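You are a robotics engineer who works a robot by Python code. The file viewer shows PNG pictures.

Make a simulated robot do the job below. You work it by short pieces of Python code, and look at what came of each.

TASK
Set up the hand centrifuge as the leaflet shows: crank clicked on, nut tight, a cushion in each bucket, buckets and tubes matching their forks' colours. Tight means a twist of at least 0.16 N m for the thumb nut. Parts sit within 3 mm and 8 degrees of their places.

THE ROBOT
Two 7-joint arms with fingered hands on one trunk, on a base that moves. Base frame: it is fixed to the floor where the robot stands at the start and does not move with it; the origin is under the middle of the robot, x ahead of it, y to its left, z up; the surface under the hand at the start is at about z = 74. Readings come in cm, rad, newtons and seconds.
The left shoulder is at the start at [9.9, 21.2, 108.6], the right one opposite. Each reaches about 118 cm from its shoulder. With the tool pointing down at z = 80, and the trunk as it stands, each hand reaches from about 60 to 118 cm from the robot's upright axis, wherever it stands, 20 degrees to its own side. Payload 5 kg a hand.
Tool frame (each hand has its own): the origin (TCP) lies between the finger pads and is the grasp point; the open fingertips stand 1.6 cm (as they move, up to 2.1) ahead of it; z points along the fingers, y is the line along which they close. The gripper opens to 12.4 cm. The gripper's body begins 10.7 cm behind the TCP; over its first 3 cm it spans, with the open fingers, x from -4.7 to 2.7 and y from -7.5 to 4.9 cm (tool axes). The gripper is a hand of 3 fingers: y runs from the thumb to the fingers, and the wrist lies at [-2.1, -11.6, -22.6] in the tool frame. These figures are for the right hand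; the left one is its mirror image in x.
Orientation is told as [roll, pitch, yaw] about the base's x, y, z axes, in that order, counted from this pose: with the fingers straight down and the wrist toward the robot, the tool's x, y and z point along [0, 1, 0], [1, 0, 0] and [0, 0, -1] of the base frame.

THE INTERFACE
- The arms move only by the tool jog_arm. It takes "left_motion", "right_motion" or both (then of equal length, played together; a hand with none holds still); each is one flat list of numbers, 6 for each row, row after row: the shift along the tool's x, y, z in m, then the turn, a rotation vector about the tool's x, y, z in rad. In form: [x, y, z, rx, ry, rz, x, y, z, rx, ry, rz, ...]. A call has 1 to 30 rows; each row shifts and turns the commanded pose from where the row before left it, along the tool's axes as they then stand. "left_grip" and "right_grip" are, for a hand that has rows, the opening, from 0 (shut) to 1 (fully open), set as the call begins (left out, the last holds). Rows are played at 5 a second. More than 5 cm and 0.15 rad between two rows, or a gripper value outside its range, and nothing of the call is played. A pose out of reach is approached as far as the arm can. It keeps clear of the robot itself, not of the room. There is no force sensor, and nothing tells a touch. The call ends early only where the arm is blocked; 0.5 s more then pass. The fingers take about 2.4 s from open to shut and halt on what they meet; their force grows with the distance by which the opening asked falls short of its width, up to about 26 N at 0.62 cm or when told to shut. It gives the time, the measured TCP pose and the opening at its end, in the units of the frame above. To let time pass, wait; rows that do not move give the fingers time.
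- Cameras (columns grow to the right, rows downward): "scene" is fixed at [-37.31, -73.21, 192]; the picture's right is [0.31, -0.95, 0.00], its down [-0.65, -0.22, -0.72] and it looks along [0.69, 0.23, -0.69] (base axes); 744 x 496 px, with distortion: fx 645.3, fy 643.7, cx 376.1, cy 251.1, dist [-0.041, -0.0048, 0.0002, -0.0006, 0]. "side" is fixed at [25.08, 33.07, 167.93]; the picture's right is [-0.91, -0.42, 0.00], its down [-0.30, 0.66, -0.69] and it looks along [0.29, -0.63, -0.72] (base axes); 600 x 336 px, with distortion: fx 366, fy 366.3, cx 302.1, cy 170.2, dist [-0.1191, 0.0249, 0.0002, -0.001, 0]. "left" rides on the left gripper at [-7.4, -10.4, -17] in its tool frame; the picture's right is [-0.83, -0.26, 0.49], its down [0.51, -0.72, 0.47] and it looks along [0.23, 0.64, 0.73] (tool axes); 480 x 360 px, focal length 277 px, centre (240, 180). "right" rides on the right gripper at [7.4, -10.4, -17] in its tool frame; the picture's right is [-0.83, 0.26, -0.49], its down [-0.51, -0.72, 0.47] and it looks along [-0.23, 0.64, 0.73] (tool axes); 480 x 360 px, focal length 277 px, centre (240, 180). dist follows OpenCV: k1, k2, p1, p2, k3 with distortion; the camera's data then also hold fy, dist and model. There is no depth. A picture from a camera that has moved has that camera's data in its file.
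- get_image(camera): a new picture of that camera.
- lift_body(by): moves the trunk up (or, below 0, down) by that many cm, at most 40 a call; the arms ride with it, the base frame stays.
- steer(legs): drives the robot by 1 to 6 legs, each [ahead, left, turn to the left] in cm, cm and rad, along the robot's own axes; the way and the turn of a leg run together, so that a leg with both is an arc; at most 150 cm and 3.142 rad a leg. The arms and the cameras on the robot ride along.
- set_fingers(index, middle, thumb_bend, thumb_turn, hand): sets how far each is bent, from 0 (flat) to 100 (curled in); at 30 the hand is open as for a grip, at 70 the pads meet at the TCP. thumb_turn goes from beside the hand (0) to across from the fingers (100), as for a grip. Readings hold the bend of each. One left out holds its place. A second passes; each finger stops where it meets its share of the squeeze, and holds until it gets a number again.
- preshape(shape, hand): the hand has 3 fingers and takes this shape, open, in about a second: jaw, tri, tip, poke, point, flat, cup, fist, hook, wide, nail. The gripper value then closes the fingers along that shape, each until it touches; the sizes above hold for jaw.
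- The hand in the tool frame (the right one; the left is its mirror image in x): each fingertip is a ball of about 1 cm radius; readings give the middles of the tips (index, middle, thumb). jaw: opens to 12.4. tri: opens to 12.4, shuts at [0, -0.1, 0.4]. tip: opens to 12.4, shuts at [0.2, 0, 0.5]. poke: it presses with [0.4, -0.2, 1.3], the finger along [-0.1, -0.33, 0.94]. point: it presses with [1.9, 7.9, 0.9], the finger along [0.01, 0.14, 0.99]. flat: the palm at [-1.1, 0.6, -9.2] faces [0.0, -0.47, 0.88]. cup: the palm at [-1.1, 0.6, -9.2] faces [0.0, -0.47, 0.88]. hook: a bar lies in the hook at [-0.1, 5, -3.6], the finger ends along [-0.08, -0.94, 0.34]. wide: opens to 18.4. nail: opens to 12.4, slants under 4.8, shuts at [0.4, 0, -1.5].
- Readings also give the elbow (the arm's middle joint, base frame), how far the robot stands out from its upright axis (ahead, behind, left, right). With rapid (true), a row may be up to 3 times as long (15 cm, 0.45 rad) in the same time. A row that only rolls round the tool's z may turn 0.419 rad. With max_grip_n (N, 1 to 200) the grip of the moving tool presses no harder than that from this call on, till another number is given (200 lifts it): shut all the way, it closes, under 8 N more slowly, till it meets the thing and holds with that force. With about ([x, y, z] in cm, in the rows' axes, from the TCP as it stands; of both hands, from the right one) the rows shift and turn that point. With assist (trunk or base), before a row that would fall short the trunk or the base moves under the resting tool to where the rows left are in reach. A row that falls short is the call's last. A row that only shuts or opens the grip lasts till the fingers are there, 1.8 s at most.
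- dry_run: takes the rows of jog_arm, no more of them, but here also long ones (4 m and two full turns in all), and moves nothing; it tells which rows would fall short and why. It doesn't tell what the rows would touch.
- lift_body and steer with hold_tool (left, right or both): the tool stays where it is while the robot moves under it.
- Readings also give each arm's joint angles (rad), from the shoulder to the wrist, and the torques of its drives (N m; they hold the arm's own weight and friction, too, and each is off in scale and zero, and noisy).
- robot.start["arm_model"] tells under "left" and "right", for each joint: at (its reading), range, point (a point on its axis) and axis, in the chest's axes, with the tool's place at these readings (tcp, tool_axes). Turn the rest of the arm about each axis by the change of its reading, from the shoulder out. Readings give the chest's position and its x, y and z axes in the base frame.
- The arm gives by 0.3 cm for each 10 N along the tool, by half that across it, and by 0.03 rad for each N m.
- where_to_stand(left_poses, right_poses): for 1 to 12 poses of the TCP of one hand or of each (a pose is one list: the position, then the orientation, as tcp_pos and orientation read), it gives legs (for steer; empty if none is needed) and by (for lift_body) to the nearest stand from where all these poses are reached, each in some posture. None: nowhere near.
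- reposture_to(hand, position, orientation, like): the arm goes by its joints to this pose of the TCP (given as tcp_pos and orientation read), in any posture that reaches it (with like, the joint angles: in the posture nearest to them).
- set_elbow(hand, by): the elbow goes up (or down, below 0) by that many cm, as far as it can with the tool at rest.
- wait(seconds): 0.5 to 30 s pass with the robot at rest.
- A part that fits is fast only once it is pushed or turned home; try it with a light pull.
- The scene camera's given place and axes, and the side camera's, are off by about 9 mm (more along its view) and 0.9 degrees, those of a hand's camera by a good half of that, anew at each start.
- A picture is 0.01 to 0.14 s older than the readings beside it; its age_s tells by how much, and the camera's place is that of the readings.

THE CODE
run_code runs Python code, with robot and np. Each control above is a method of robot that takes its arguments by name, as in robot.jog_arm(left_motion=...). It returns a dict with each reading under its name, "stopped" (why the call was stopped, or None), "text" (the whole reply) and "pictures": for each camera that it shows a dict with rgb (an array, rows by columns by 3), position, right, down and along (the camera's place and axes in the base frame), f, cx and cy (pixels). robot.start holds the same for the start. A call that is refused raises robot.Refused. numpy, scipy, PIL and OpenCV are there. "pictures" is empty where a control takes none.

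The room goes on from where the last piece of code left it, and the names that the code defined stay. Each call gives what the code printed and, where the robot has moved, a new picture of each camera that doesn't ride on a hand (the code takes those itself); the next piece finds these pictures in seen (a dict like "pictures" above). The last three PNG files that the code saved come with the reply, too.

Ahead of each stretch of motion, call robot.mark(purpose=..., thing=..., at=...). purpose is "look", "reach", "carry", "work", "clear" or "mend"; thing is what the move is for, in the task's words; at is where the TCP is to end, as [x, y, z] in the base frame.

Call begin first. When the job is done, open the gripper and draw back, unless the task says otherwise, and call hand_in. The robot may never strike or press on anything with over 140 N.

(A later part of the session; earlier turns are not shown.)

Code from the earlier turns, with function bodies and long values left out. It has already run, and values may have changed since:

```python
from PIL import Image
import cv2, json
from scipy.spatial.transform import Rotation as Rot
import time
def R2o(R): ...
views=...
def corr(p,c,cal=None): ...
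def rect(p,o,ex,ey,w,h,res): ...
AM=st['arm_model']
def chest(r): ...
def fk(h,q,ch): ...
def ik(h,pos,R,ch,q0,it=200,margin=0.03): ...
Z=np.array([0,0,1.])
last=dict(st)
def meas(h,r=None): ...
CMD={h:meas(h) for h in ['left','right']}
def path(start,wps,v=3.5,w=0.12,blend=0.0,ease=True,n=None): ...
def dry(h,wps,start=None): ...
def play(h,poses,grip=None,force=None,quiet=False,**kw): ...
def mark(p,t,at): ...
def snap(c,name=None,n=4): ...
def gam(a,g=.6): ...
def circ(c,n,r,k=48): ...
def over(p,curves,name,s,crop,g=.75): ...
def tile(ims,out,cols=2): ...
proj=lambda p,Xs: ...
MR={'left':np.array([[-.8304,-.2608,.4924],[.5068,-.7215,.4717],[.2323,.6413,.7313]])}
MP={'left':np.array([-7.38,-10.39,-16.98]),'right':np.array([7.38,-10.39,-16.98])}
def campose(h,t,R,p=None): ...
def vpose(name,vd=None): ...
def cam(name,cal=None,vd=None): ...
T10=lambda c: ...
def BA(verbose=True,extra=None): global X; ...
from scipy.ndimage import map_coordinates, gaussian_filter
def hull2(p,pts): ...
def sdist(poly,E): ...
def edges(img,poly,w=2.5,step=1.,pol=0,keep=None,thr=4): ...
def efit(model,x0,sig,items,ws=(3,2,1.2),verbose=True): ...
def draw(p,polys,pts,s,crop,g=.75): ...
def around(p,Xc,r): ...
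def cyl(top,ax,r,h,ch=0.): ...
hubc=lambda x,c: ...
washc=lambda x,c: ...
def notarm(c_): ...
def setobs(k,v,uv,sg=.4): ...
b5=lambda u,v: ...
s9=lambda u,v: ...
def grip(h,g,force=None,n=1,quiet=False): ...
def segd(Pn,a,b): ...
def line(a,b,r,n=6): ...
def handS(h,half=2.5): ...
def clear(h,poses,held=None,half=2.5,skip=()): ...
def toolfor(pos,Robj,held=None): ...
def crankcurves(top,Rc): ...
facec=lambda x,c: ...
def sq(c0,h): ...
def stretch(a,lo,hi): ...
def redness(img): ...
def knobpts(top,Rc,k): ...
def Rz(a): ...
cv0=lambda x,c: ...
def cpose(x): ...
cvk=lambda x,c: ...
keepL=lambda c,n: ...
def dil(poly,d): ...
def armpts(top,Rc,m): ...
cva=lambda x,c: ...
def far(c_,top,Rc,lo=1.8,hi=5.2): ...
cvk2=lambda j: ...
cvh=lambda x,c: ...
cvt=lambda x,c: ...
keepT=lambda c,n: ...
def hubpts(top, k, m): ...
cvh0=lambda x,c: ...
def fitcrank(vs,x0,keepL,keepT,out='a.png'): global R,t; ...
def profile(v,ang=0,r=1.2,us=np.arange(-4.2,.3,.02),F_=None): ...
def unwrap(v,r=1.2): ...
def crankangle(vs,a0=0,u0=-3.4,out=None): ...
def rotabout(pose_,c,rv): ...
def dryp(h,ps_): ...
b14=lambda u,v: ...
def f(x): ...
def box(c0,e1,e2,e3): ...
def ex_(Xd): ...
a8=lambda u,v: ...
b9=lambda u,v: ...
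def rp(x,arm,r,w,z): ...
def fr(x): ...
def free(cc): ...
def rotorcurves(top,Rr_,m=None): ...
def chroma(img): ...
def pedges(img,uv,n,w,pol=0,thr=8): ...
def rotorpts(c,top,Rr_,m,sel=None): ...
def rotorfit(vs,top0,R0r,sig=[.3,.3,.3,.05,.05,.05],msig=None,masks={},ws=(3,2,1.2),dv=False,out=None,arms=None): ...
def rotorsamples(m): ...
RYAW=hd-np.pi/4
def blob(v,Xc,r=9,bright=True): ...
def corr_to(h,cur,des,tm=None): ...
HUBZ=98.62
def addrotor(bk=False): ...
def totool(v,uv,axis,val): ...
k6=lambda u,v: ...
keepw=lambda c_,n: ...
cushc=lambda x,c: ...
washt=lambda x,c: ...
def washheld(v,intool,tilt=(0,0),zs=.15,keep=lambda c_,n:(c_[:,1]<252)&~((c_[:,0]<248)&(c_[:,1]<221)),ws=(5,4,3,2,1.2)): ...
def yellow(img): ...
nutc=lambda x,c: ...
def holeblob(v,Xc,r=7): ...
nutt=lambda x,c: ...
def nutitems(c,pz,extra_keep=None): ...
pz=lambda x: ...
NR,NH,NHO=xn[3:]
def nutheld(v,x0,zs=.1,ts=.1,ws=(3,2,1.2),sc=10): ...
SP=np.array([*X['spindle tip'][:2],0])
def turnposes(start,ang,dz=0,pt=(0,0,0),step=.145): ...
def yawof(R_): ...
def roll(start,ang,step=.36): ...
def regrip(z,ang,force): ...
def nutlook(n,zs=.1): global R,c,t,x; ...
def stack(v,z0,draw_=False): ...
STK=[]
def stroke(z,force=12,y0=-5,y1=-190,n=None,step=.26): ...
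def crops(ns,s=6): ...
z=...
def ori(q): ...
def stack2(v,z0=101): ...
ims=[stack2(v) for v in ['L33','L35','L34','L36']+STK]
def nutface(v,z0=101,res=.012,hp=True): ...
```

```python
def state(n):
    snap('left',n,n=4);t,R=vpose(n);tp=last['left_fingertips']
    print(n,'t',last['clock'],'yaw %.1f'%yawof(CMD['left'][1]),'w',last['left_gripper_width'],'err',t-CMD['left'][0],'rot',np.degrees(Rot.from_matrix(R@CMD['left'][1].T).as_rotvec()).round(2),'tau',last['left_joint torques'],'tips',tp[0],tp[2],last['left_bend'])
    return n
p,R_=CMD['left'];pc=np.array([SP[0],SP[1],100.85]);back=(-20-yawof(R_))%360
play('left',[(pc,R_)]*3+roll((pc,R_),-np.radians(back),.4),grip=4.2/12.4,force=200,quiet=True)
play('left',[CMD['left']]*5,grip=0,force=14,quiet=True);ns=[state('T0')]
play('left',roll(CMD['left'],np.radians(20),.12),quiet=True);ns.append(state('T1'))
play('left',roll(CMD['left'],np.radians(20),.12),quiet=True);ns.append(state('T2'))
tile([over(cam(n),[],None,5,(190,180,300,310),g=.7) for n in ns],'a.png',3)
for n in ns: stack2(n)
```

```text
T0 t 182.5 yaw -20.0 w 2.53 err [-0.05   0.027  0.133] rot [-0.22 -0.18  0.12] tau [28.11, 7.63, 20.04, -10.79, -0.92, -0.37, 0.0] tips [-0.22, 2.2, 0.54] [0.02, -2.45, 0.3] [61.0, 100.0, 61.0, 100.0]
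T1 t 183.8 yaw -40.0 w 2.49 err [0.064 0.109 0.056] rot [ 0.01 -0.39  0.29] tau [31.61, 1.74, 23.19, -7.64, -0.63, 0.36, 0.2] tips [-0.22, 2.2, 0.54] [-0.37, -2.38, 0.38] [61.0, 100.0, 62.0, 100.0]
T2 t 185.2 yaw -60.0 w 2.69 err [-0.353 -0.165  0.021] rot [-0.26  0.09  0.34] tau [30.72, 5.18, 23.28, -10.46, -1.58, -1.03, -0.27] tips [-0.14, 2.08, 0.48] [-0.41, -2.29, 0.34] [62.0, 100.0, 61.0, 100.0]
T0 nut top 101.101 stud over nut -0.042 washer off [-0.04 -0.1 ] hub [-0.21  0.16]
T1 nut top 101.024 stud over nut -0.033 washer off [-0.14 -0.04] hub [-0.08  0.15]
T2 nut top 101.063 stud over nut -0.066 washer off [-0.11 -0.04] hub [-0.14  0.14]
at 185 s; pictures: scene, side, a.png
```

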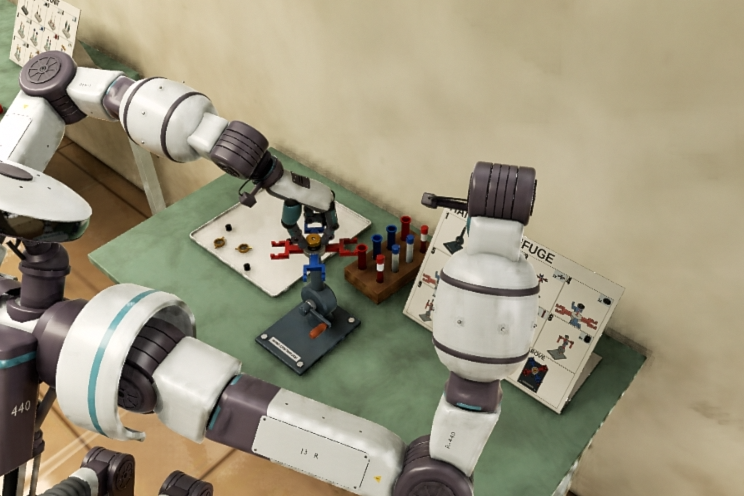

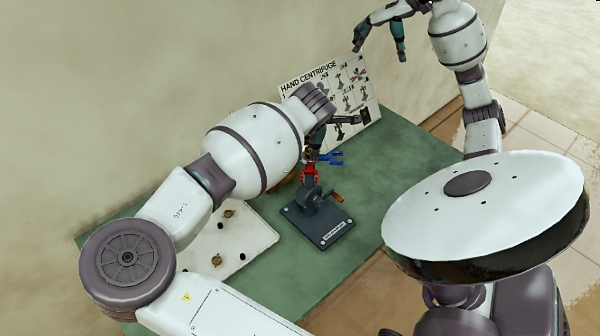

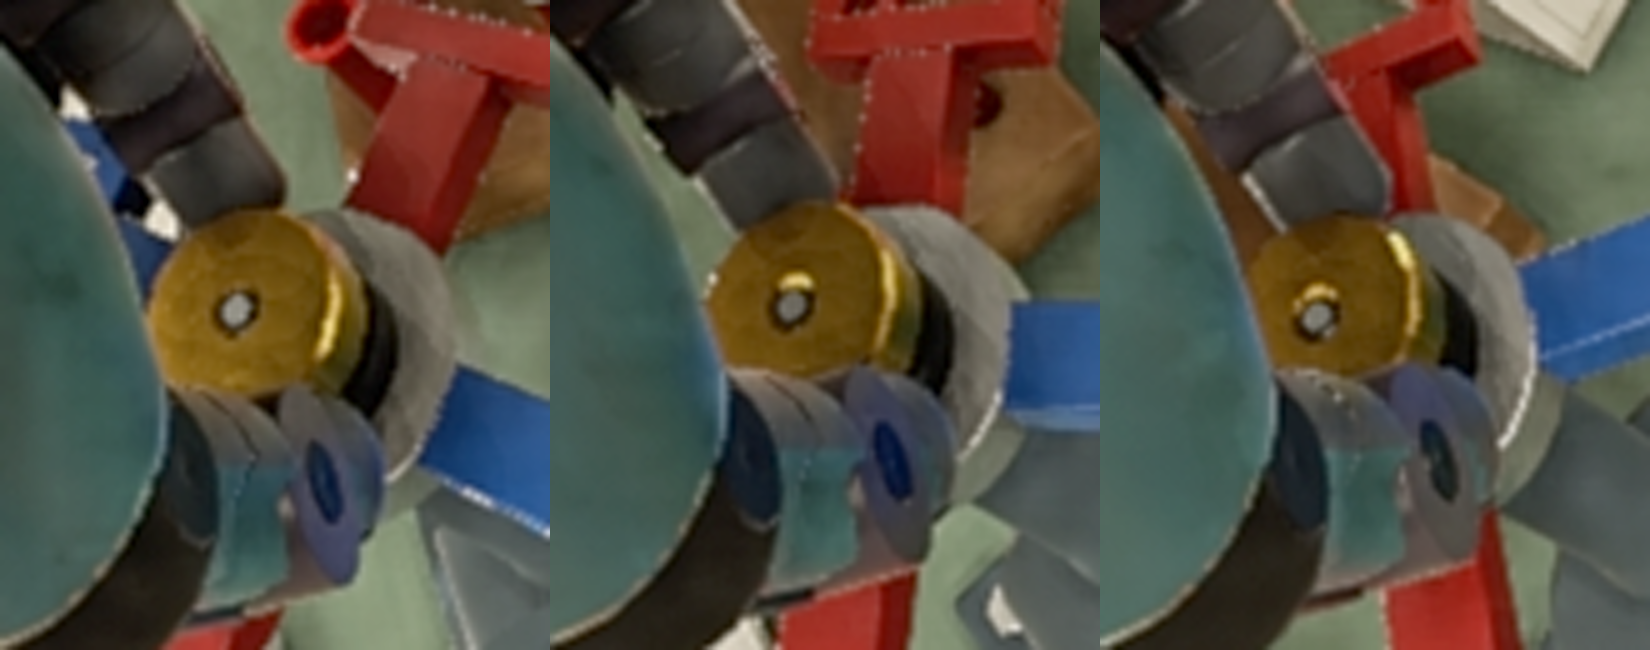

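```python
ch=chest(last);qr=np.array(last['right_joint angles']);CMD['right']=meas('right')
def lookpose(cp,tgt,pix,rollang):
    d=tgt-cp;d/=np.linalg.norm(d);v=np.array([(pix[0]-240)/276.7,(pix[1]-180)/276.7,1]);v/=np.linalg.norm(v)
    vt=MR['right'].T@v;R_=Rot.align_vectors([d],[vt])[0].as_matrix();R_=Rot.from_rotvec(d*rollang).as_matrix()@R_
    return cp-R_@MP['right'],R_
res=[];t0=time.time();hs=handS('right',6)
eye=np.array([-37.3,-73.2,192])
for az in [-140,-125,-110,-95]:
  for dist in [31,36]:
    cp=SP+Z*104+dist*np.array([np.cos(np.radians(az)),np.sin(np.radians(az)),0])
    for pix in [(115,150)]:
      for ro in np.radians(np.arange(0,360,20)):
        p_,R_=lookpose(cp,SP+Z*100,pix,ro)
        ang=Rot.from_matrix(R_@CMD['right'][1].T).magnitude()
        W=hs[:,:3]@R_.T+p_;dsp=(np.linalg.norm(W[:,:2]-SP[:2],axis=1)-hs[:,3]).min();zmin=(W[:,2]-hs[:,3]).min()
        if dsp<15 or zmin<80: continue
        q,e=ik('right',p_,R_,ch,qr,it=80)
        if e>1e-3: continue
        rg=np.array(AM['right']['range']);m=np.min(np.minimum(q-rg[:,0],rg[:,1]-q));pts=fk('right',q,ch)[2]
        res.append((az,dist,round(np.degrees(ro)),round(np.degrees(ang)),round(m,2),round(dsp,1),p_.round(0),R_[:,2].round(1),pts[3].round(0),pts[5].round(0),round(segd(pts[3:6],eye,SP+Z*100).min())))
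for r_ in res: print(*r_)
print(time.time()-t0)
```

```text
-140 36 140 63 0.27 15.6 [ 46. -51. 103.] [ 0.7  0.3 -0.6] [ 11. -49.  69.] [ 25. -65. 108.] 28
-140 36 160 54 0.29 17.1 [ 45. -51.  99.] [ 0.6  0.4 -0.7] [ 10. -47.  68.] [ 25. -66. 105.] 30
-140 36 180 52 0.29 17.5 [ 44. -50.  96.] [ 0.5  0.6 -0.6] [  8. -45.  67.] [ 25. -66. 102.] 32
-140 36 200 56 0.28 17.0 [ 42. -49.  93.] [ 0.4  0.7 -0.6] [  6. -42.  66.] [ 24. -65. 100.] 33
-140 36 220 66 0.24 15.8 [ 40. -46.  92.] [ 0.3  0.9 -0.4] [  4. -40.  65.] [ 22. -63.  98.] 34
-125 36 0 169 0.03 17.4 [ 35. -40. 107.] [0.6 0.7 0.5] [-22. -55.  97.] [ 21. -62. 106.] 27
-125 36 20 174 0.09 16.5 [ 37. -41. 110.] [0.7 0.6 0.4] [ 22. -44.  68.] [ 22. -62. 109.] 26
-125 36 160 65 0.5 16.6 [ 51. -53. 101.] [ 0.5  0.5 -0.6] [ 12. -53.  73.] [ 35. -72. 106.] 34
-125 36 180 58 0.47 17.5 [ 50. -52.  97.] [ 0.4  0.7 -0.7] [ 10. -52.  72.] [ 35. -72. 103.] 35
-125 36 200 57 0.42 17.3 [ 48. -51.  94.] [ 0.2  0.8 -0.6] [  8. -51.  71.] [ 34. -72. 101.] 36
-125 36 220 62 0.35 16.3 [ 45. -50.  92.] [ 0.1  0.9 -0.5] [  6. -49.  70.] [ 32. -71.  98.] 37
-125 36 300 117 0.26 15.1 [ 34. -42.  96.] [0.1 1.  0.3] [ -9. -47.  73.] [ 23. -64.  98.] 34
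-125 36 320 134 0.21 16.4 [ 33. -40. 100.] [0.2 0.9 0.4] [-14. -49.  78.] [ 21. -63. 100.] 32
-125 36 340 151 0.17 17.3 [ 33. -40. 103.] [0.4 0.8 0.5] [-19. -52.  86.] [ 21. -62. 103.] 30
-110 36 0 155 0.03 17.5 [ 37. -45. 106.] [0.3 0.8 0.5] [-13. -62.  97.] [ 30. -69. 105.] 32
-110 36 20 172 0.03 17.0 [ 39. -45. 109.] [0.5 0.8 0.4] [-10. -61.  91.] [ 30. -69. 108.] 31
-110 36 40 171 0.04 15.5 [ 42. -46. 111.] [0.6 0.7 0.3] [ 26. -48.  72.] [ 32. -69. 111.] 30
-110 36 160 79 0.48 16.1 [ 57. -52. 102.] [ 0.4  0.6 -0.6] [ 16. -58.  79.] [ 46. -75. 107.] 38
-110 36 180 69 0.48 17.3 [ 56. -52.  98.] [ 0.2  0.7 -0.7] [ 14. -59.  79.] [ 46. -75. 104.] 39
-110 36 200 64 0.46 17.5 [ 54. -52.  95.] [ 0.1  0.8 -0.6] [ 11. -58.  78.] [ 45. -75. 102.] 40
-110 36 220 64 0.4 16.7 [ 51. -51.  93.] [-0.1  0.8 -0.5] [  9. -58.  77.] [ 44. -75.  99.] 40
-110 36 240 70 0.33 15.5 [ 48. -50.  91.] [-0.2  0.9 -0.4] [  7. -56.  76.] [ 41. -74.  97.] 40
-110 36 320 122 0.35 15.9 [ 37. -45.  98.] [-0.   0.9  0.4] [ -9. -58.  85.] [ 31. -70.  99.] 36
-110 36 340 138 0.16 17.1 [ 36. -45. 102.] [0.1 0.9 0.4] [-13. -61.  93.] [ 30. -69. 102.] 34
-95 36 0 142 0.03 17.5 [ 40. -48. 104.] [0.  0.9 0.5] [ -3. -66.  98.] [ 40. -74. 104.] 37
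-95 36 20 158 0.03 17.3 [ 42. -48. 108.] [0.2 0.9 0.5] [  0. -64.  90.] [ 40. -73. 107.] 36
-95 36 160 95 0.4 15.4 [ 62. -50. 103.] [ 0.3  0.7 -0.6] [ 21. -61.  85.] [ 57. -75. 108.] 38
-95 36 180 84 0.43 17.0 [ 61. -51. 100.] [ 0.1  0.7 -0.7] [ 19. -63.  87.] [ 57. -75. 106.] 39
-95 36 200 76 0.43 17.5 [ 60. -51.  96.] [-0.1  0.8 -0.6] [ 17. -63.  87.] [ 57. -75. 103.] 40
-95 36 220 72 0.41 17.1 [ 57. -51.  93.] [-0.3  0.8 -0.6] [ 15. -64.  87.] [ 56. -76. 100.] 41
-95 36 240 73 0.37 15.9 [ 54. -51.  92.] [-0.4  0.8 -0.4] [ 12. -64.  87.] [ 54. -76.  98.] 42
-95 36 320 112 0.24 15.4 [ 41. -49.  97.] [-0.3  0.9  0.3] [ -0. -65.  93.] [ 43. -75.  99.] 40
-95 36 340 127 0.04 16.7 [ 40. -49. 101.] [-0.2  0.9  0.4] [ -3. -67. 104.] [ 41. -74. 101.] 38
1.933030128479004
at 185 s; pictures: none, as the robot has not moved
```

```python
import inspect
snap('scene','sceneT',n=6);snap('side','sideT',n=6);snap('left','T3',n=4);snap('right','rightT',n=4)
a=cv2.resize(gam(views['sceneT'][1]['rgb'],.8),None,fx=2,fy=2,interpolation=cv2.INTER_CUBIC);Image.fromarray(a).save('a.png')
a=cv2.resize(gam(views['sideT'][1]['rgb'],.8),None,fx=2.5,fy=2.5,interpolation=cv2.INTER_CUBIC);Image.fromarray(a).save('s.png')
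tile([cv2.resize(gam(views[k][1]['rgb'],.8),None,fx=2,fy=2,interpolation=cv2.INTER_CUBIC) for k in ['T3','rightT']],'b.png')
print(last['text'])
```

```text
clock: 185.2
left_tcp_pos: [52.15, -31.89, 100.88]
left_orientation: [-0.003, -0.004, -1.041]
left_gripper_width: 2.69
left_shape: tip
left_bend: [62.0, 100.0, 61.0, 100.0]
left_fingertips: [[-0.14, 2.08, 0.48], [1.33, -0.33, -7.04], [-0.41, -2.29, 0.34]]
left_joint angles: [2.55, 0.115, -1.555, 1.922, 1.421, -1.054, 0.906]
left_joint torques: [30.72, 5.18, 23.28, -10.46, -1.58, -1.03, -0.27]
left_elbow: [54.86, 23.15, 125.23]
right_tcp_pos: [45.22, -66.81, 113.77]
right_orientation: [0.0, -0.001, 0.002]
right_gripper_width: 12.35
right_shape: jaw
right_bend: [30.0, 30.0, 30.0, 97.0]
right_fingertips: [[0.88, 7.04, 0.43], [-1.65, 7.2, 0.48], [0.01, -7.25, 0.19]]
right_joint angles: [0.445, 1.306, 1.168, 1.88, 1.492, -1.925, 0.068]
right_joint torques: [7.38, 40.31, 9.92, 1.18, -0.18, 1.28, -0.04]
right_elbow: [9.27, -68.14, 99.17]
left joints allow a turn about the tool's z of: [3.491, -2.443]
trunk travel left (down, up): [-27.6, 28.7]
robot x, y, heading: [-0.09, 0.2, 0.002]
stands out: [63.7, 29.8, 30.1, 78.0]
chest position: [8.22, -0.07, 109.87]
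chest axes: [[0.808, 0.0001, -0.5891], [0.0001, 1.0, 0.0003], [0.5891, -0.0003, 0.808]]
at 185 s; pictures: a.png, s.png, b.png
```

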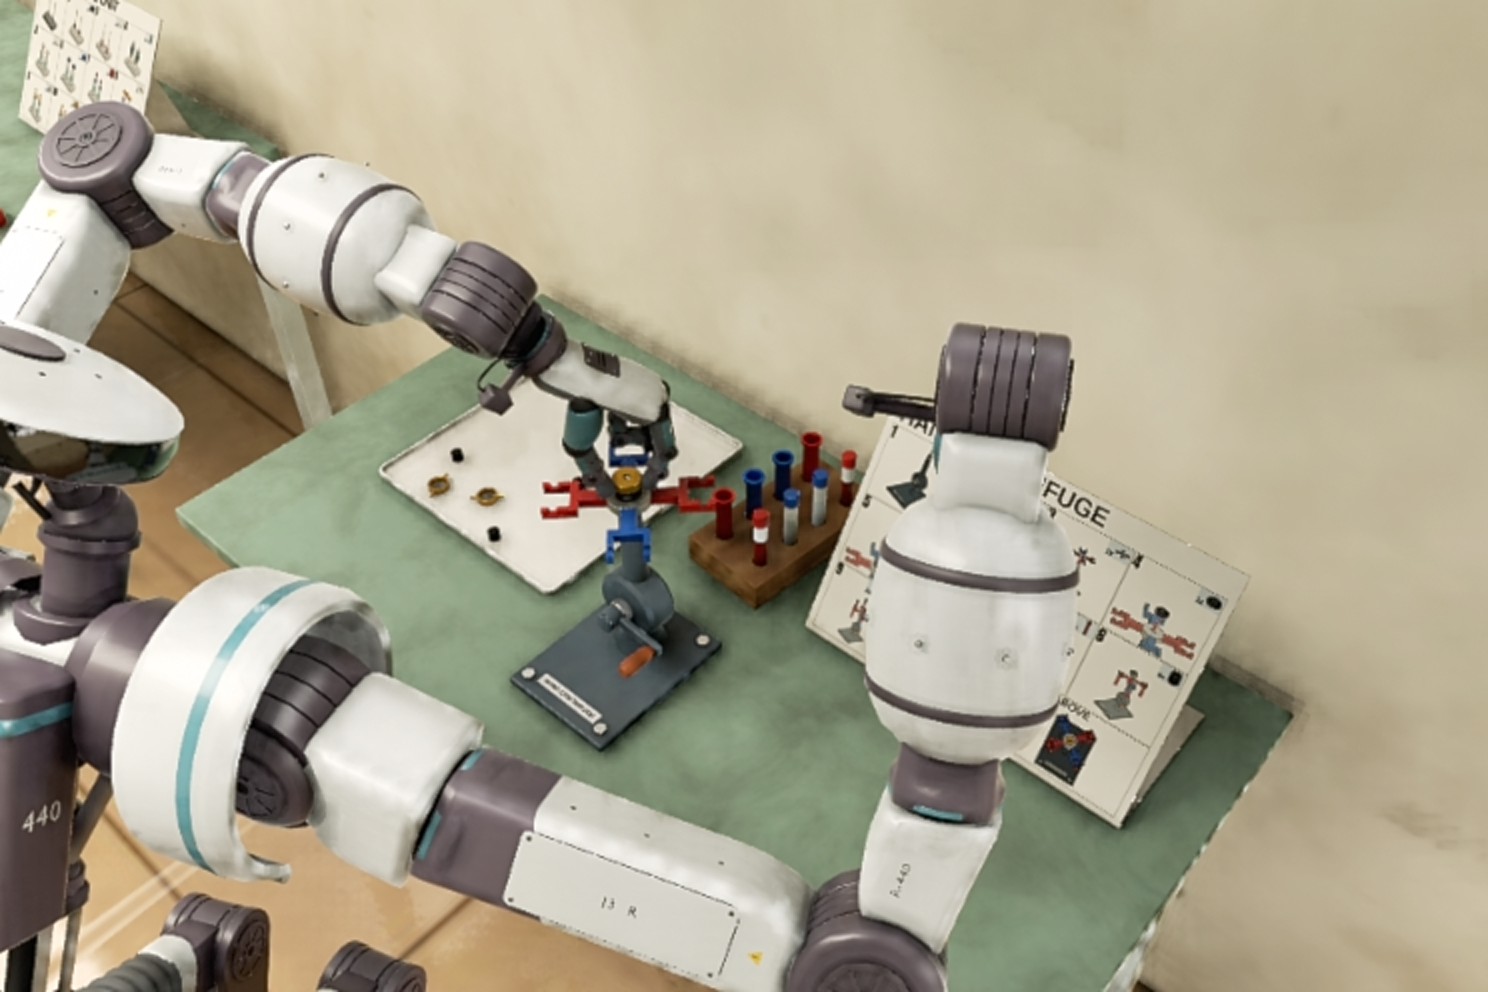

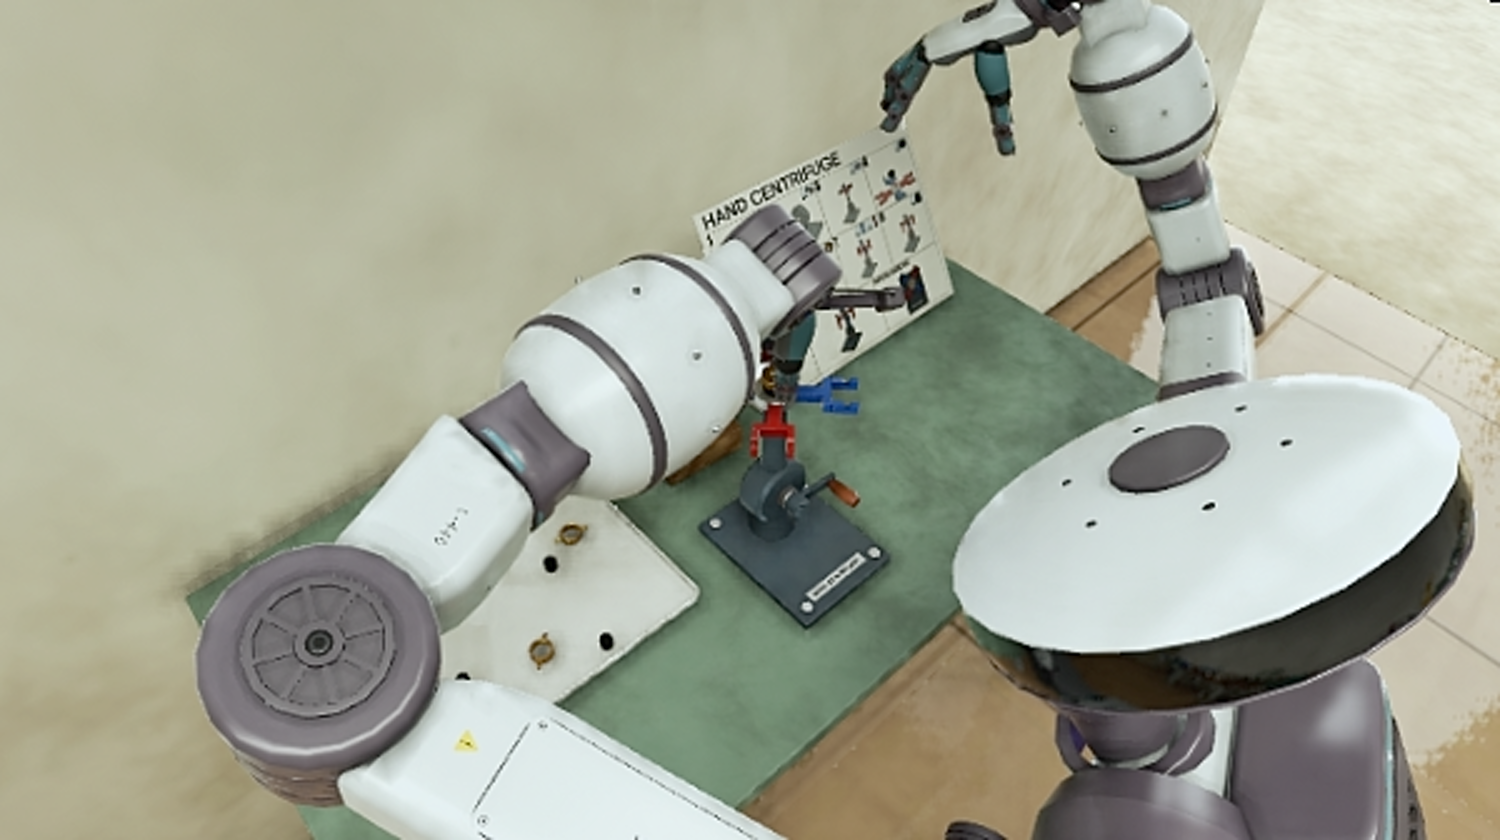

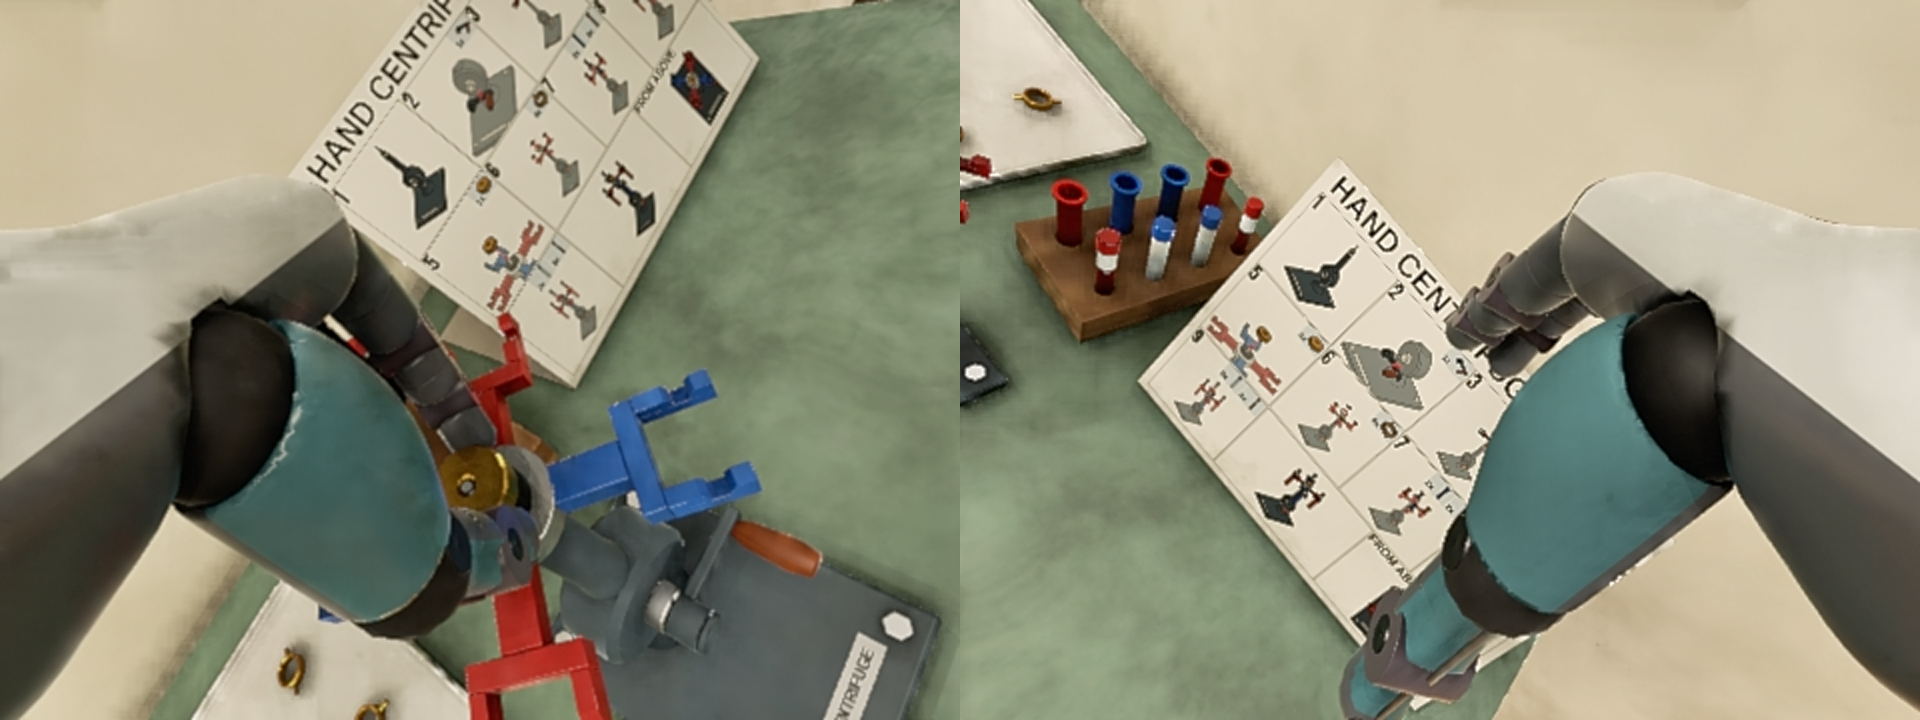

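```python
ch=chest(last);q0=np.array(last['right_joint angles']);rg=np.array(AM['right']['range'])
p0,R0=meas('right');CMD['right']=(p0,R0)
LB=np.array([[60.8,-49,74.5],[44.2,-88,74.3],[74.6,-55.2,100.6]])
def leafd(P):
    e1=LB[1]-LB[0];e2=LB[2]-LB[0];d=P-LB[0]
    a=np.clip(d@e1/(e1@e1),0,1);b=np.clip(d@e2/(e2@e2),0,1)
    return np.linalg.norm(d-a[:,None]*e1-b[:,None]*e2,axis=1)
HSr=handS('right',6.2)
res=[]
for az in (-130,-135,-140):
  for D in (32,36):
    for cz in (105,108):
      cp=SP*[1,1,0]+Z*cz+D*np.array([np.cos(np.radians(az)),np.sin(np.radians(az)),0])
      for pix in [(115,150),(130,95),(105,200),(100,100)]:
        for ro in range(0,360,15):
            t,R=lookpose(cp,SP*[1,1,0]+Z*98,pix,np.radians(ro))
            ang=np.degrees(Rot.from_matrix(R@R0.T).magnitude())
            if ang>100: continue
            q=q0.copy();ok=True
            for pp,RR in path((p0,R0),[(t,R)],v=8,w=.3):
                q,e=ik('right',pp,RR,ch,q,it=30)
            if e>1e-3: continue
            W=HSr[:,:3]@R.T+t
            dl=(leafd(W)-HSr[:,3]).min();ds=(np.linalg.norm(W[:,:2]-SP[:2],axis=1)-HSr[:,3]).min()
            m=np.min(np.minimum(q-rg[:,0],rg[:,1]-q));el=fk('right',q,ch)[2][3]
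            res.append((round(ang),az,D,cz,pix,ro,t.round(0),R[:,2].round(2),round(m,2),el.round(0),round(dl,1),round(ds,1)))
res=[r for r in res if r[8]>.15 and r[10]>6 and r[11]>17]
res.sort(key=lambda r:r[0])
for r in res[:40]:print(r)
```

```text
(32, -140, 32, 108, (100, 100), 180, array([ 45., -51.,  95.]), array([ 0.32,  0.39, -0.86]), np.float64(0.25), array([  5., -52.,  72.]), np.float64(17.4), np.float64(17.6))
(34, -135, 32, 108, (100, 100), 180, array([ 47., -52.,  95.]), array([ 0.3 ,  0.4 , -0.87]), np.float64(0.32), array([  6., -54.,  74.]), np.float64(16.1), np.float64(17.6))
(34, -140, 36, 108, (130, 95), 180, array([ 42., -53.,  95.]), array([ 0.3 ,  0.4 , -0.87]), np.float64(0.27), array([  6., -52.,  72.]), np.float64(19.9), np.float64(18.5))
(34, -140, 36, 108, (100, 100), 180, array([ 42., -54.,  95.]), array([ 0.34,  0.41, -0.85]), np.float64(0.28), array([  6., -51.,  71.]), np.float64(19.1), np.float64(20.3))
(35, -135, 32, 108, (100, 100), 195, array([ 44., -51.,  93.]), array([ 0.18,  0.53, -0.83]), np.float64(0.32), array([  5., -53.,  73.]), np.float64(16.0), np.float64(17.3))
(35, -140, 32, 108, (100, 100), 195, array([ 43., -50.,  93.]), array([ 0.22,  0.53, -0.82]), np.float64(0.24), array([  4., -51.,  71.]), np.float64(17.4), np.float64(17.2))
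(36, -130, 32, 108, (100, 100), 195, array([ 46., -52.,  93.]), array([ 0.15,  0.53, -0.83]), np.float64(0.35), array([  6., -55.,  75.]), np.float64(14.7), np.float64(17.3))
(36, -135, 36, 108, (100, 100), 180, array([ 44., -55.,  96.]), array([ 0.31,  0.42, -0.85]), np.float64(0.32), array([  6., -53.,  73.]), np.float64(17.6), np.float64(20.3))
(36, -140, 36, 108, (130, 95), 195, array([ 40., -51.,  93.]), array([ 0.19,  0.55, -0.82]), np.float64(0.21), array([  5., -50.,  71.]), np.float64(20.0), np.float64(18.3))
(37, -130, 32, 108, (100, 100), 180, array([ 49., -53.,  96.]), array([ 0.28,  0.41, -0.87]), np.float64(0.4), array([  7., -56.,  76.]), np.float64(14.9), np.float64(17.6))
(37, -135, 36, 108, (130, 95), 180, array([ 44., -54.,  95.]), array([ 0.27,  0.41, -0.87]), np.float64(0.29), array([  6., -54.,  74.]), np.float64(18.5), np.float64(18.5))
(37, -135, 36, 108, (130, 95), 195, array([ 42., -52.,  93.]), array([ 0.16,  0.55, -0.82]), np.float64(0.23), array([  5., -53.,  73.]), np.float64(18.5), np.float64(18.3))
(37, -135, 36, 108, (100, 100), 195, array([ 42., -53.,  93.]), array([ 0.2 ,  0.55, -0.81]), np.float64(0.25), array([  5., -52.,  72.]), np.float64(17.5), np.float64(20.1))
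(37, -140, 36, 108, (100, 100), 165, array([ 44., -55.,  98.]), array([ 0.45,  0.27, -0.85]), np.float64(0.28), array([  7., -53.,  72.]), np.float64(19.9), np.float64(19.7))
(37, -140, 36, 108, (100, 100), 195, array([ 40., -52.,  93.]), array([ 0.24,  0.55, -0.8 ]), np.float64(0.22), array([  4., -50.,  70.]), np.float64(19.1), np.float64(20.0))
(38, -130, 36, 108, (100, 100), 180, array([ 46., -55.,  96.]), array([ 0.29,  0.44, -0.85]), np.float64(0.35), array([  7., -55.,  75.]), np.float64(16.2), np.float64(20.3))
(38, -130, 36, 108, (100, 100), 195, array([ 44., -54.,  94.]), array([ 0.16,  0.55, -0.82]), np.float64(0.28), array([  6., -54.,  74.]), np.float64(15.9), np.float64(20.1))
(38, -140, 36, 105, (130, 95), 180, array([ 42., -52.,  93.]), array([ 0.34,  0.45, -0.82]), np.float64(0.29), array([  6., -49.,  70.]), np.float64(18.9), np.float64(17.9))
(38, -140, 36, 105, (100, 100), 180, array([ 42., -53.,  93.]), array([ 0.38,  0.46, -0.8 ]), np.float64(0.28), array([  6., -48.,  69.]), np.float64(18.1), np.float64(19.7))
(38, -140, 36, 108, (130, 95), 165, array([ 43., -54.,  98.]), array([ 0.42,  0.26, -0.87]), np.float64(0.28), array([  7., -53.,  73.]), np.float64(20.5), np.float64(17.7))
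(39, -130, 36, 108, (130, 95), 195, array([ 44., -53.,  94.]), array([ 0.12,  0.55, -0.83]), np.float64(0.26), array([  6., -55.,  75.]), np.float64(17.0), np.float64(18.4))
(40, -130, 36, 108, (130, 95), 180, array([ 46., -54.,  96.]), array([ 0.25,  0.42, -0.87]), np.float64(0.32), array([  7., -56.,  76.]), np.float64(17.1), np.float64(18.5))
(40, -135, 36, 105, (100, 100), 180, array([ 45., -54.,  94.]), array([ 0.35,  0.47, -0.81]), np.float64(0.36), array([  6., -50.,  71.]), np.float64(16.6), np.float64(19.7))
(40, -135, 36, 108, (100, 100), 165, array([ 46., -55.,  98.]), array([ 0.44,  0.3 , -0.85]), np.float64(0.36), array([  8., -54.,  74.]), np.float64(18.6), np.float64(19.5))
(40, -140, 36, 105, (100, 100), 165, array([ 44., -54.,  96.]), array([ 0.5 ,  0.32, -0.81]), np.float64(0.28), array([  7., -49.,  70.]), np.float64(19.0), np.float64(19.7))
(41, -130, 32, 105, (100, 100), 180, array([ 49., -52.,  94.]), array([ 0.32,  0.47, -0.82]), np.float64(0.4), array([  7., -53.,  73.]), np.float64(14.0), np.float64(17.1))
(41, -135, 36, 105, (130, 95), 180, array([ 44., -53.,  93.]), array([ 0.31,  0.47, -0.83]), np.float64(0.33), array([  6., -51.,  71.]), np.float64(17.5), np.float64(18.0))
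(41, -135, 36, 105, (100, 100), 195, array([ 43., -52.,  91.]), array([ 0.24,  0.6 , -0.76]), np.float64(0.29), array([  5., -49.,  70.]), np.float64(16.4), np.float64(19.2))
(41, -140, 36, 105, (130, 95), 165, array([ 44., -53.,  96.]), array([ 0.46,  0.31, -0.83]), np.float64(0.28), array([  7., -50.,  71.]), np.float64(19.6), np.float64(17.7))
(41, -140, 36, 105, (130, 95), 195, array([ 40., -50.,  91.]), array([ 0.23,  0.6 , -0.77]), np.float64(0.25), array([  4., -47.,  69.]), np.float64(18.9), np.float64(17.4))
(41, -140, 36, 105, (100, 100), 195, array([ 41., -51.,  91.]), array([ 0.28,  0.6 , -0.75]), np.float64(0.27), array([  4., -47.,  68.]), np.float64(18.0), np.float64(19.1))
(42, -130, 36, 105, (100, 100), 180, array([ 47., -55.,  94.]), array([ 0.33,  0.49, -0.81]), np.float64(0.38), array([  7., -53.,  73.]), np.float64(15.2), np.float64(19.7))
(42, -130, 36, 105, (100, 100), 195, array([ 45., -53.,  92.]), array([ 0.2 ,  0.61, -0.77]), np.float64(0.31), array([  6., -52.,  72.]), np.float64(14.9), np.float64(19.3))
(42, -135, 36, 105, (130, 95), 195, array([ 42., -51.,  91.]), array([ 0.19,  0.6 , -0.78]), np.float64(0.27), array([  5., -50.,  71.]), np.float64(17.5), np.float64(17.5))
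(42, -135, 36, 108, (130, 95), 165, array([ 46., -54.,  98.]), array([ 0.41,  0.28, -0.87]), np.float64(0.35), array([  8., -55.,  75.]), np.float64(19.2), np.float64(17.6))
(43, -130, 36, 105, (130, 95), 195, array([ 44., -52.,  92.]), array([ 0.15,  0.6 , -0.78]), np.float64(0.29), array([  6., -52.,  72.]), np.float64(16.1), np.float64(17.6))
(43, -130, 36, 108, (100, 100), 210, array([ 41., -53.,  92.]), array([ 0.06,  0.67, -0.74]), np.float64(0.21), array([  4., -53.,  73.]), np.float64(15.7), np.float64(19.5))
(43, -135, 36, 105, (100, 100), 165, array([ 46., -55.,  96.]), array([ 0.48,  0.35, -0.8 ]), np.float64(0.36), array([  8., -52.,  72.]), np.float64(17.7), np.float64(19.6))
(43, -135, 36, 108, (130, 95), 210, array([ 39., -50.,  92.]), array([ 0.06,  0.68, -0.73]), np.float64(0.18), array([  4., -51.,  72.]), np.float64(18.4), np.float64(17.8))
(43, -135, 36, 108, (100, 100), 210, array([ 39., -51.,  92.]), array([ 0.11,  0.68, -0.73]), np.float64(0.18), array([  4., -50.,  71.]), np.float64(17.3), np.float64(19.5))
at 185 s; pictures: none, as the robot has not moved
```

```python
az=-135;cp=SP*[1,1,0]+Z*106.5+35*np.array([np.cos(np.radians(az)),np.sin(np.radians(az)),0])
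OBSP=lookpose(cp,SP*[1,1,0]+Z*98,(110,115),np.radians(180))
print(OBSP[0],R2o(OBSP[1]),SP,HUBZ)
c=corr(campose('right',*OBSP,views['rightT'][1]),'right',None)
cur=rotorcurves(SP+Z*HUBZ,Rz(RYAW))
for a in range(4):
    o=SP+Rz(RYAW+a*np.pi/2)@[7.8,0,0];cur.append(np.array([o+Z*89,o+Z*110]))
over(c,cur,'a.png',2,(0,0,480,360))
ps=path(CMD['right'],[OBSP],v=2.5,w=.08);print(len(ps),dryp('right',ps))
print(dry('right',[OBSP])['text'])
```

```text
[ 45.256 -52.693  95.179] [ 0.401 -0.495  0.219] [ 52.445 -31.712   0.   ] 98.62
11 True
every row is in reach
right fingertips at the last pose, as now bent (base frame): [[51.2, -50.4, 98.6], [52.3, -52.5, 97.7], [39.2, -54.0, 91.7]]
at 185 s; pictures: scene, side, a.png
```

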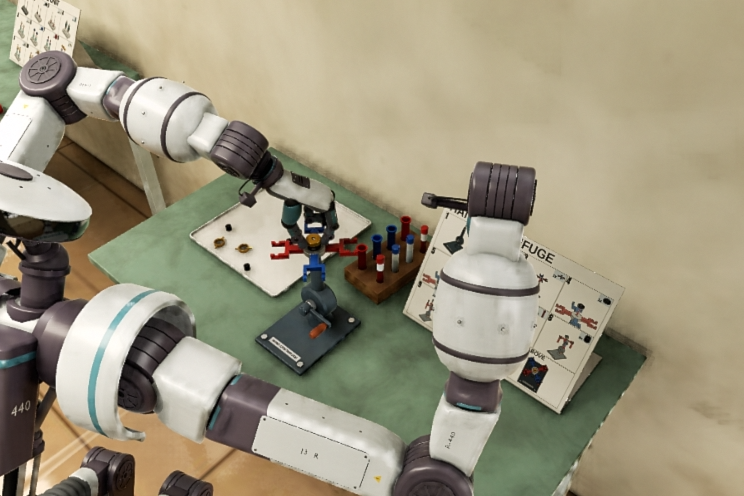

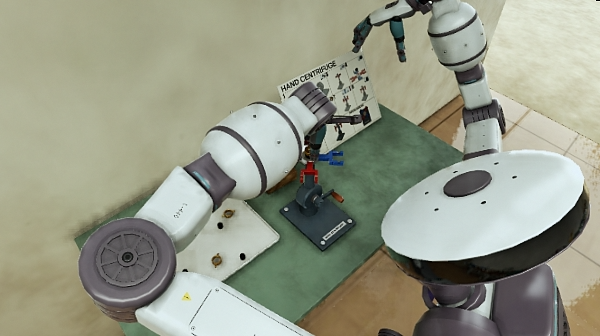

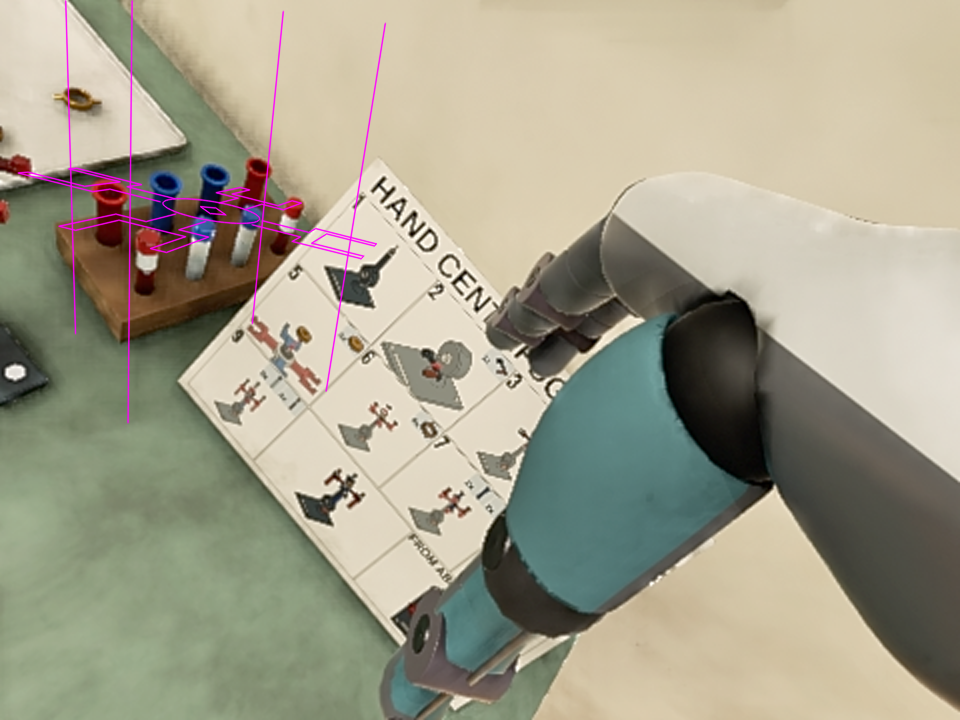

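```python
OBSP=lookpose(cp,SP*[1,1,0]+Z*98,(118,118),np.radians(180))
ps=path(CMD['right'],[OBSP],v=2.5,w=.08)
if dryp('right',ps):
    mark('look','thumb nut and forks from the side',OBSP[0])
    play('right',ps)
    snap('right','R1',n=8);state('T4')
    c=cam('R1')
    over(c,rotorcurves(SP+Z*98.87,Rz(RYAW)),'a.png',3,(0,0,480,360))
    over(c,[],'b.png',10,around(c,SP+Z*99.5,45),g=.7)
```

```text
right t 187.8 pos [ 45.22 -52.29  95.41] err [-0.037 -0.045  0.071] rot err deg [-0.085  0.101 -0.256] w 12.35 
  tips [[0.88, 7.04, 0.43], [-1.65, 7.2, 0.48], [0.01, -7.25, 0.19]] bend [30.0, 30.0, 30.0, 97.0] 
  q [0.452, 0.649, 1.11, 2.155, 1.749, -1.587, -0.159] elb [5.28, -52.49, 73.08] chest [8.26, -0.02, 110.0] 
  tau [4.08, 31.39, 5.49, 6.79, 0.82, 1.51, -0.13]
T4 t 187.8 yaw -60.0 w 2.58 err [-0.379 -0.194  0.054] rot [-0.28  0.11  0.47] tau [34.51, 4.85, 23.29, -10.58, -1.72, -0.69, -0.39] tips [-0.29, 2.09, 0.56] [-0.34, -2.32, 0.31] [62.0, 100.0, 62.0, 100.0]
at 188 s; pictures: scene, side, a.png, b.png
```

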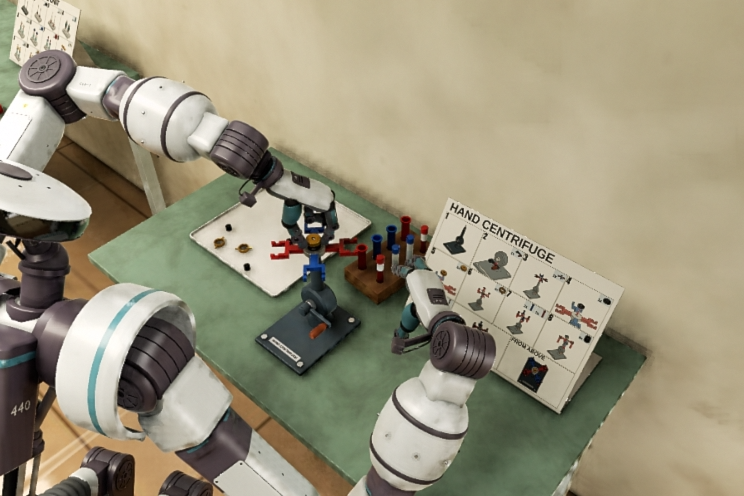

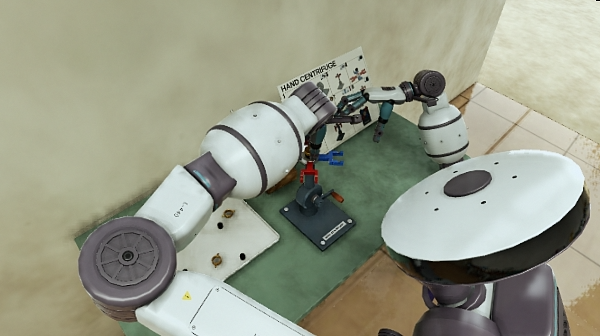

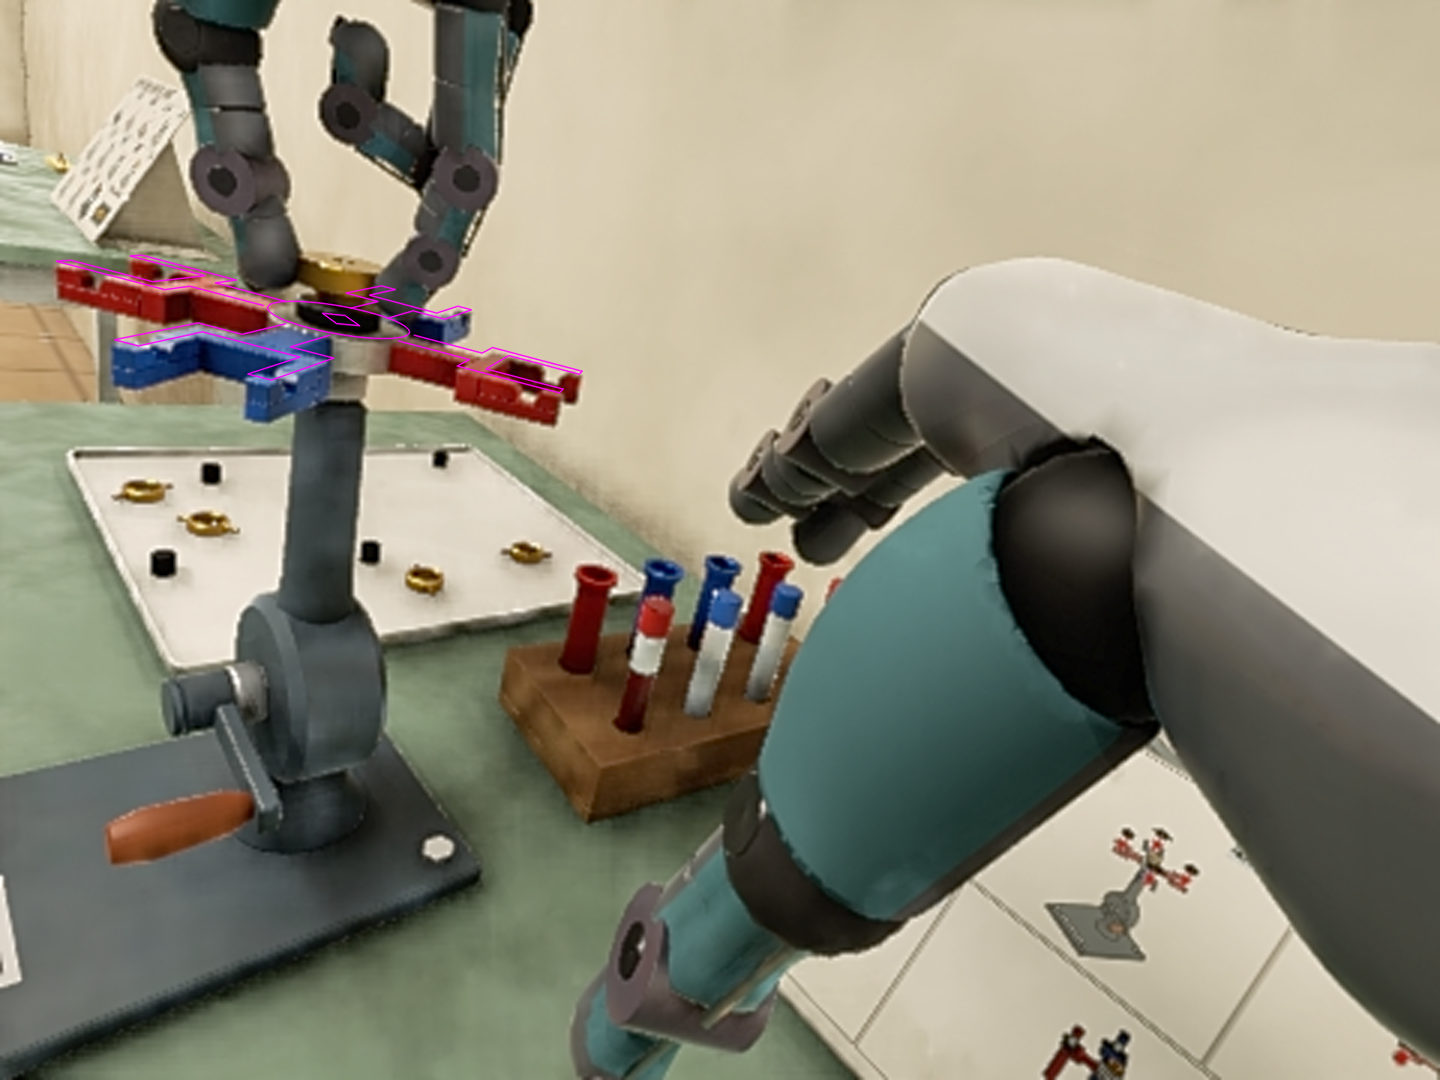

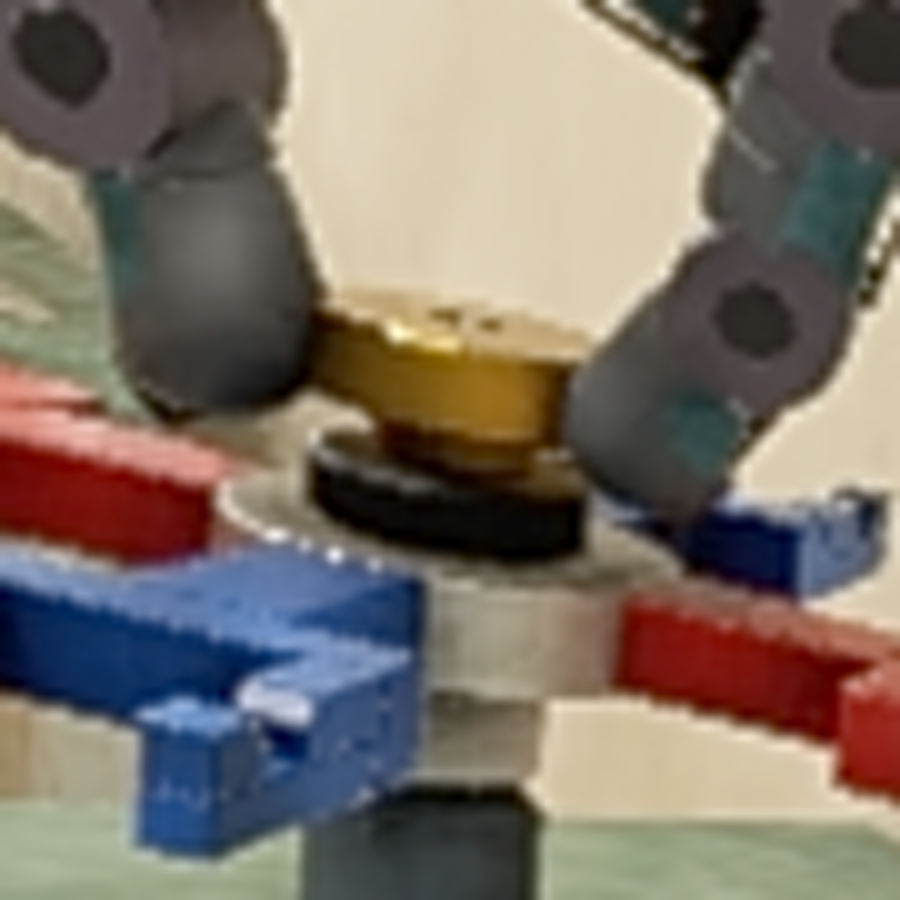

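```python
mark('work','thumb nut',CMD['left'][0])
p,R_=CMD['left']
play('left',[(p,R_)]*3,grip=3.9/12.4,force=200,quiet=True);state('T5')
t,R=vpose('T5');print('err tool',R.T@(t-p))
```

```text
T5 t 189.6 yaw -60.0 w 3.89 err [-0.055  0.054  0.072] rot [-0.22  0.13  0.22] tau [33.25, 0.24, 24.22, -8.66, -0.35, 1.01, 0.0] tips [-0.14, 2.99, 0.41] [-0.03, -3.21, 0.4] [56.0, 93.0, 57.0, 100.0]
err tool [-0.021 -0.074 -0.073]
at 190 s; pictures: scene, side
```

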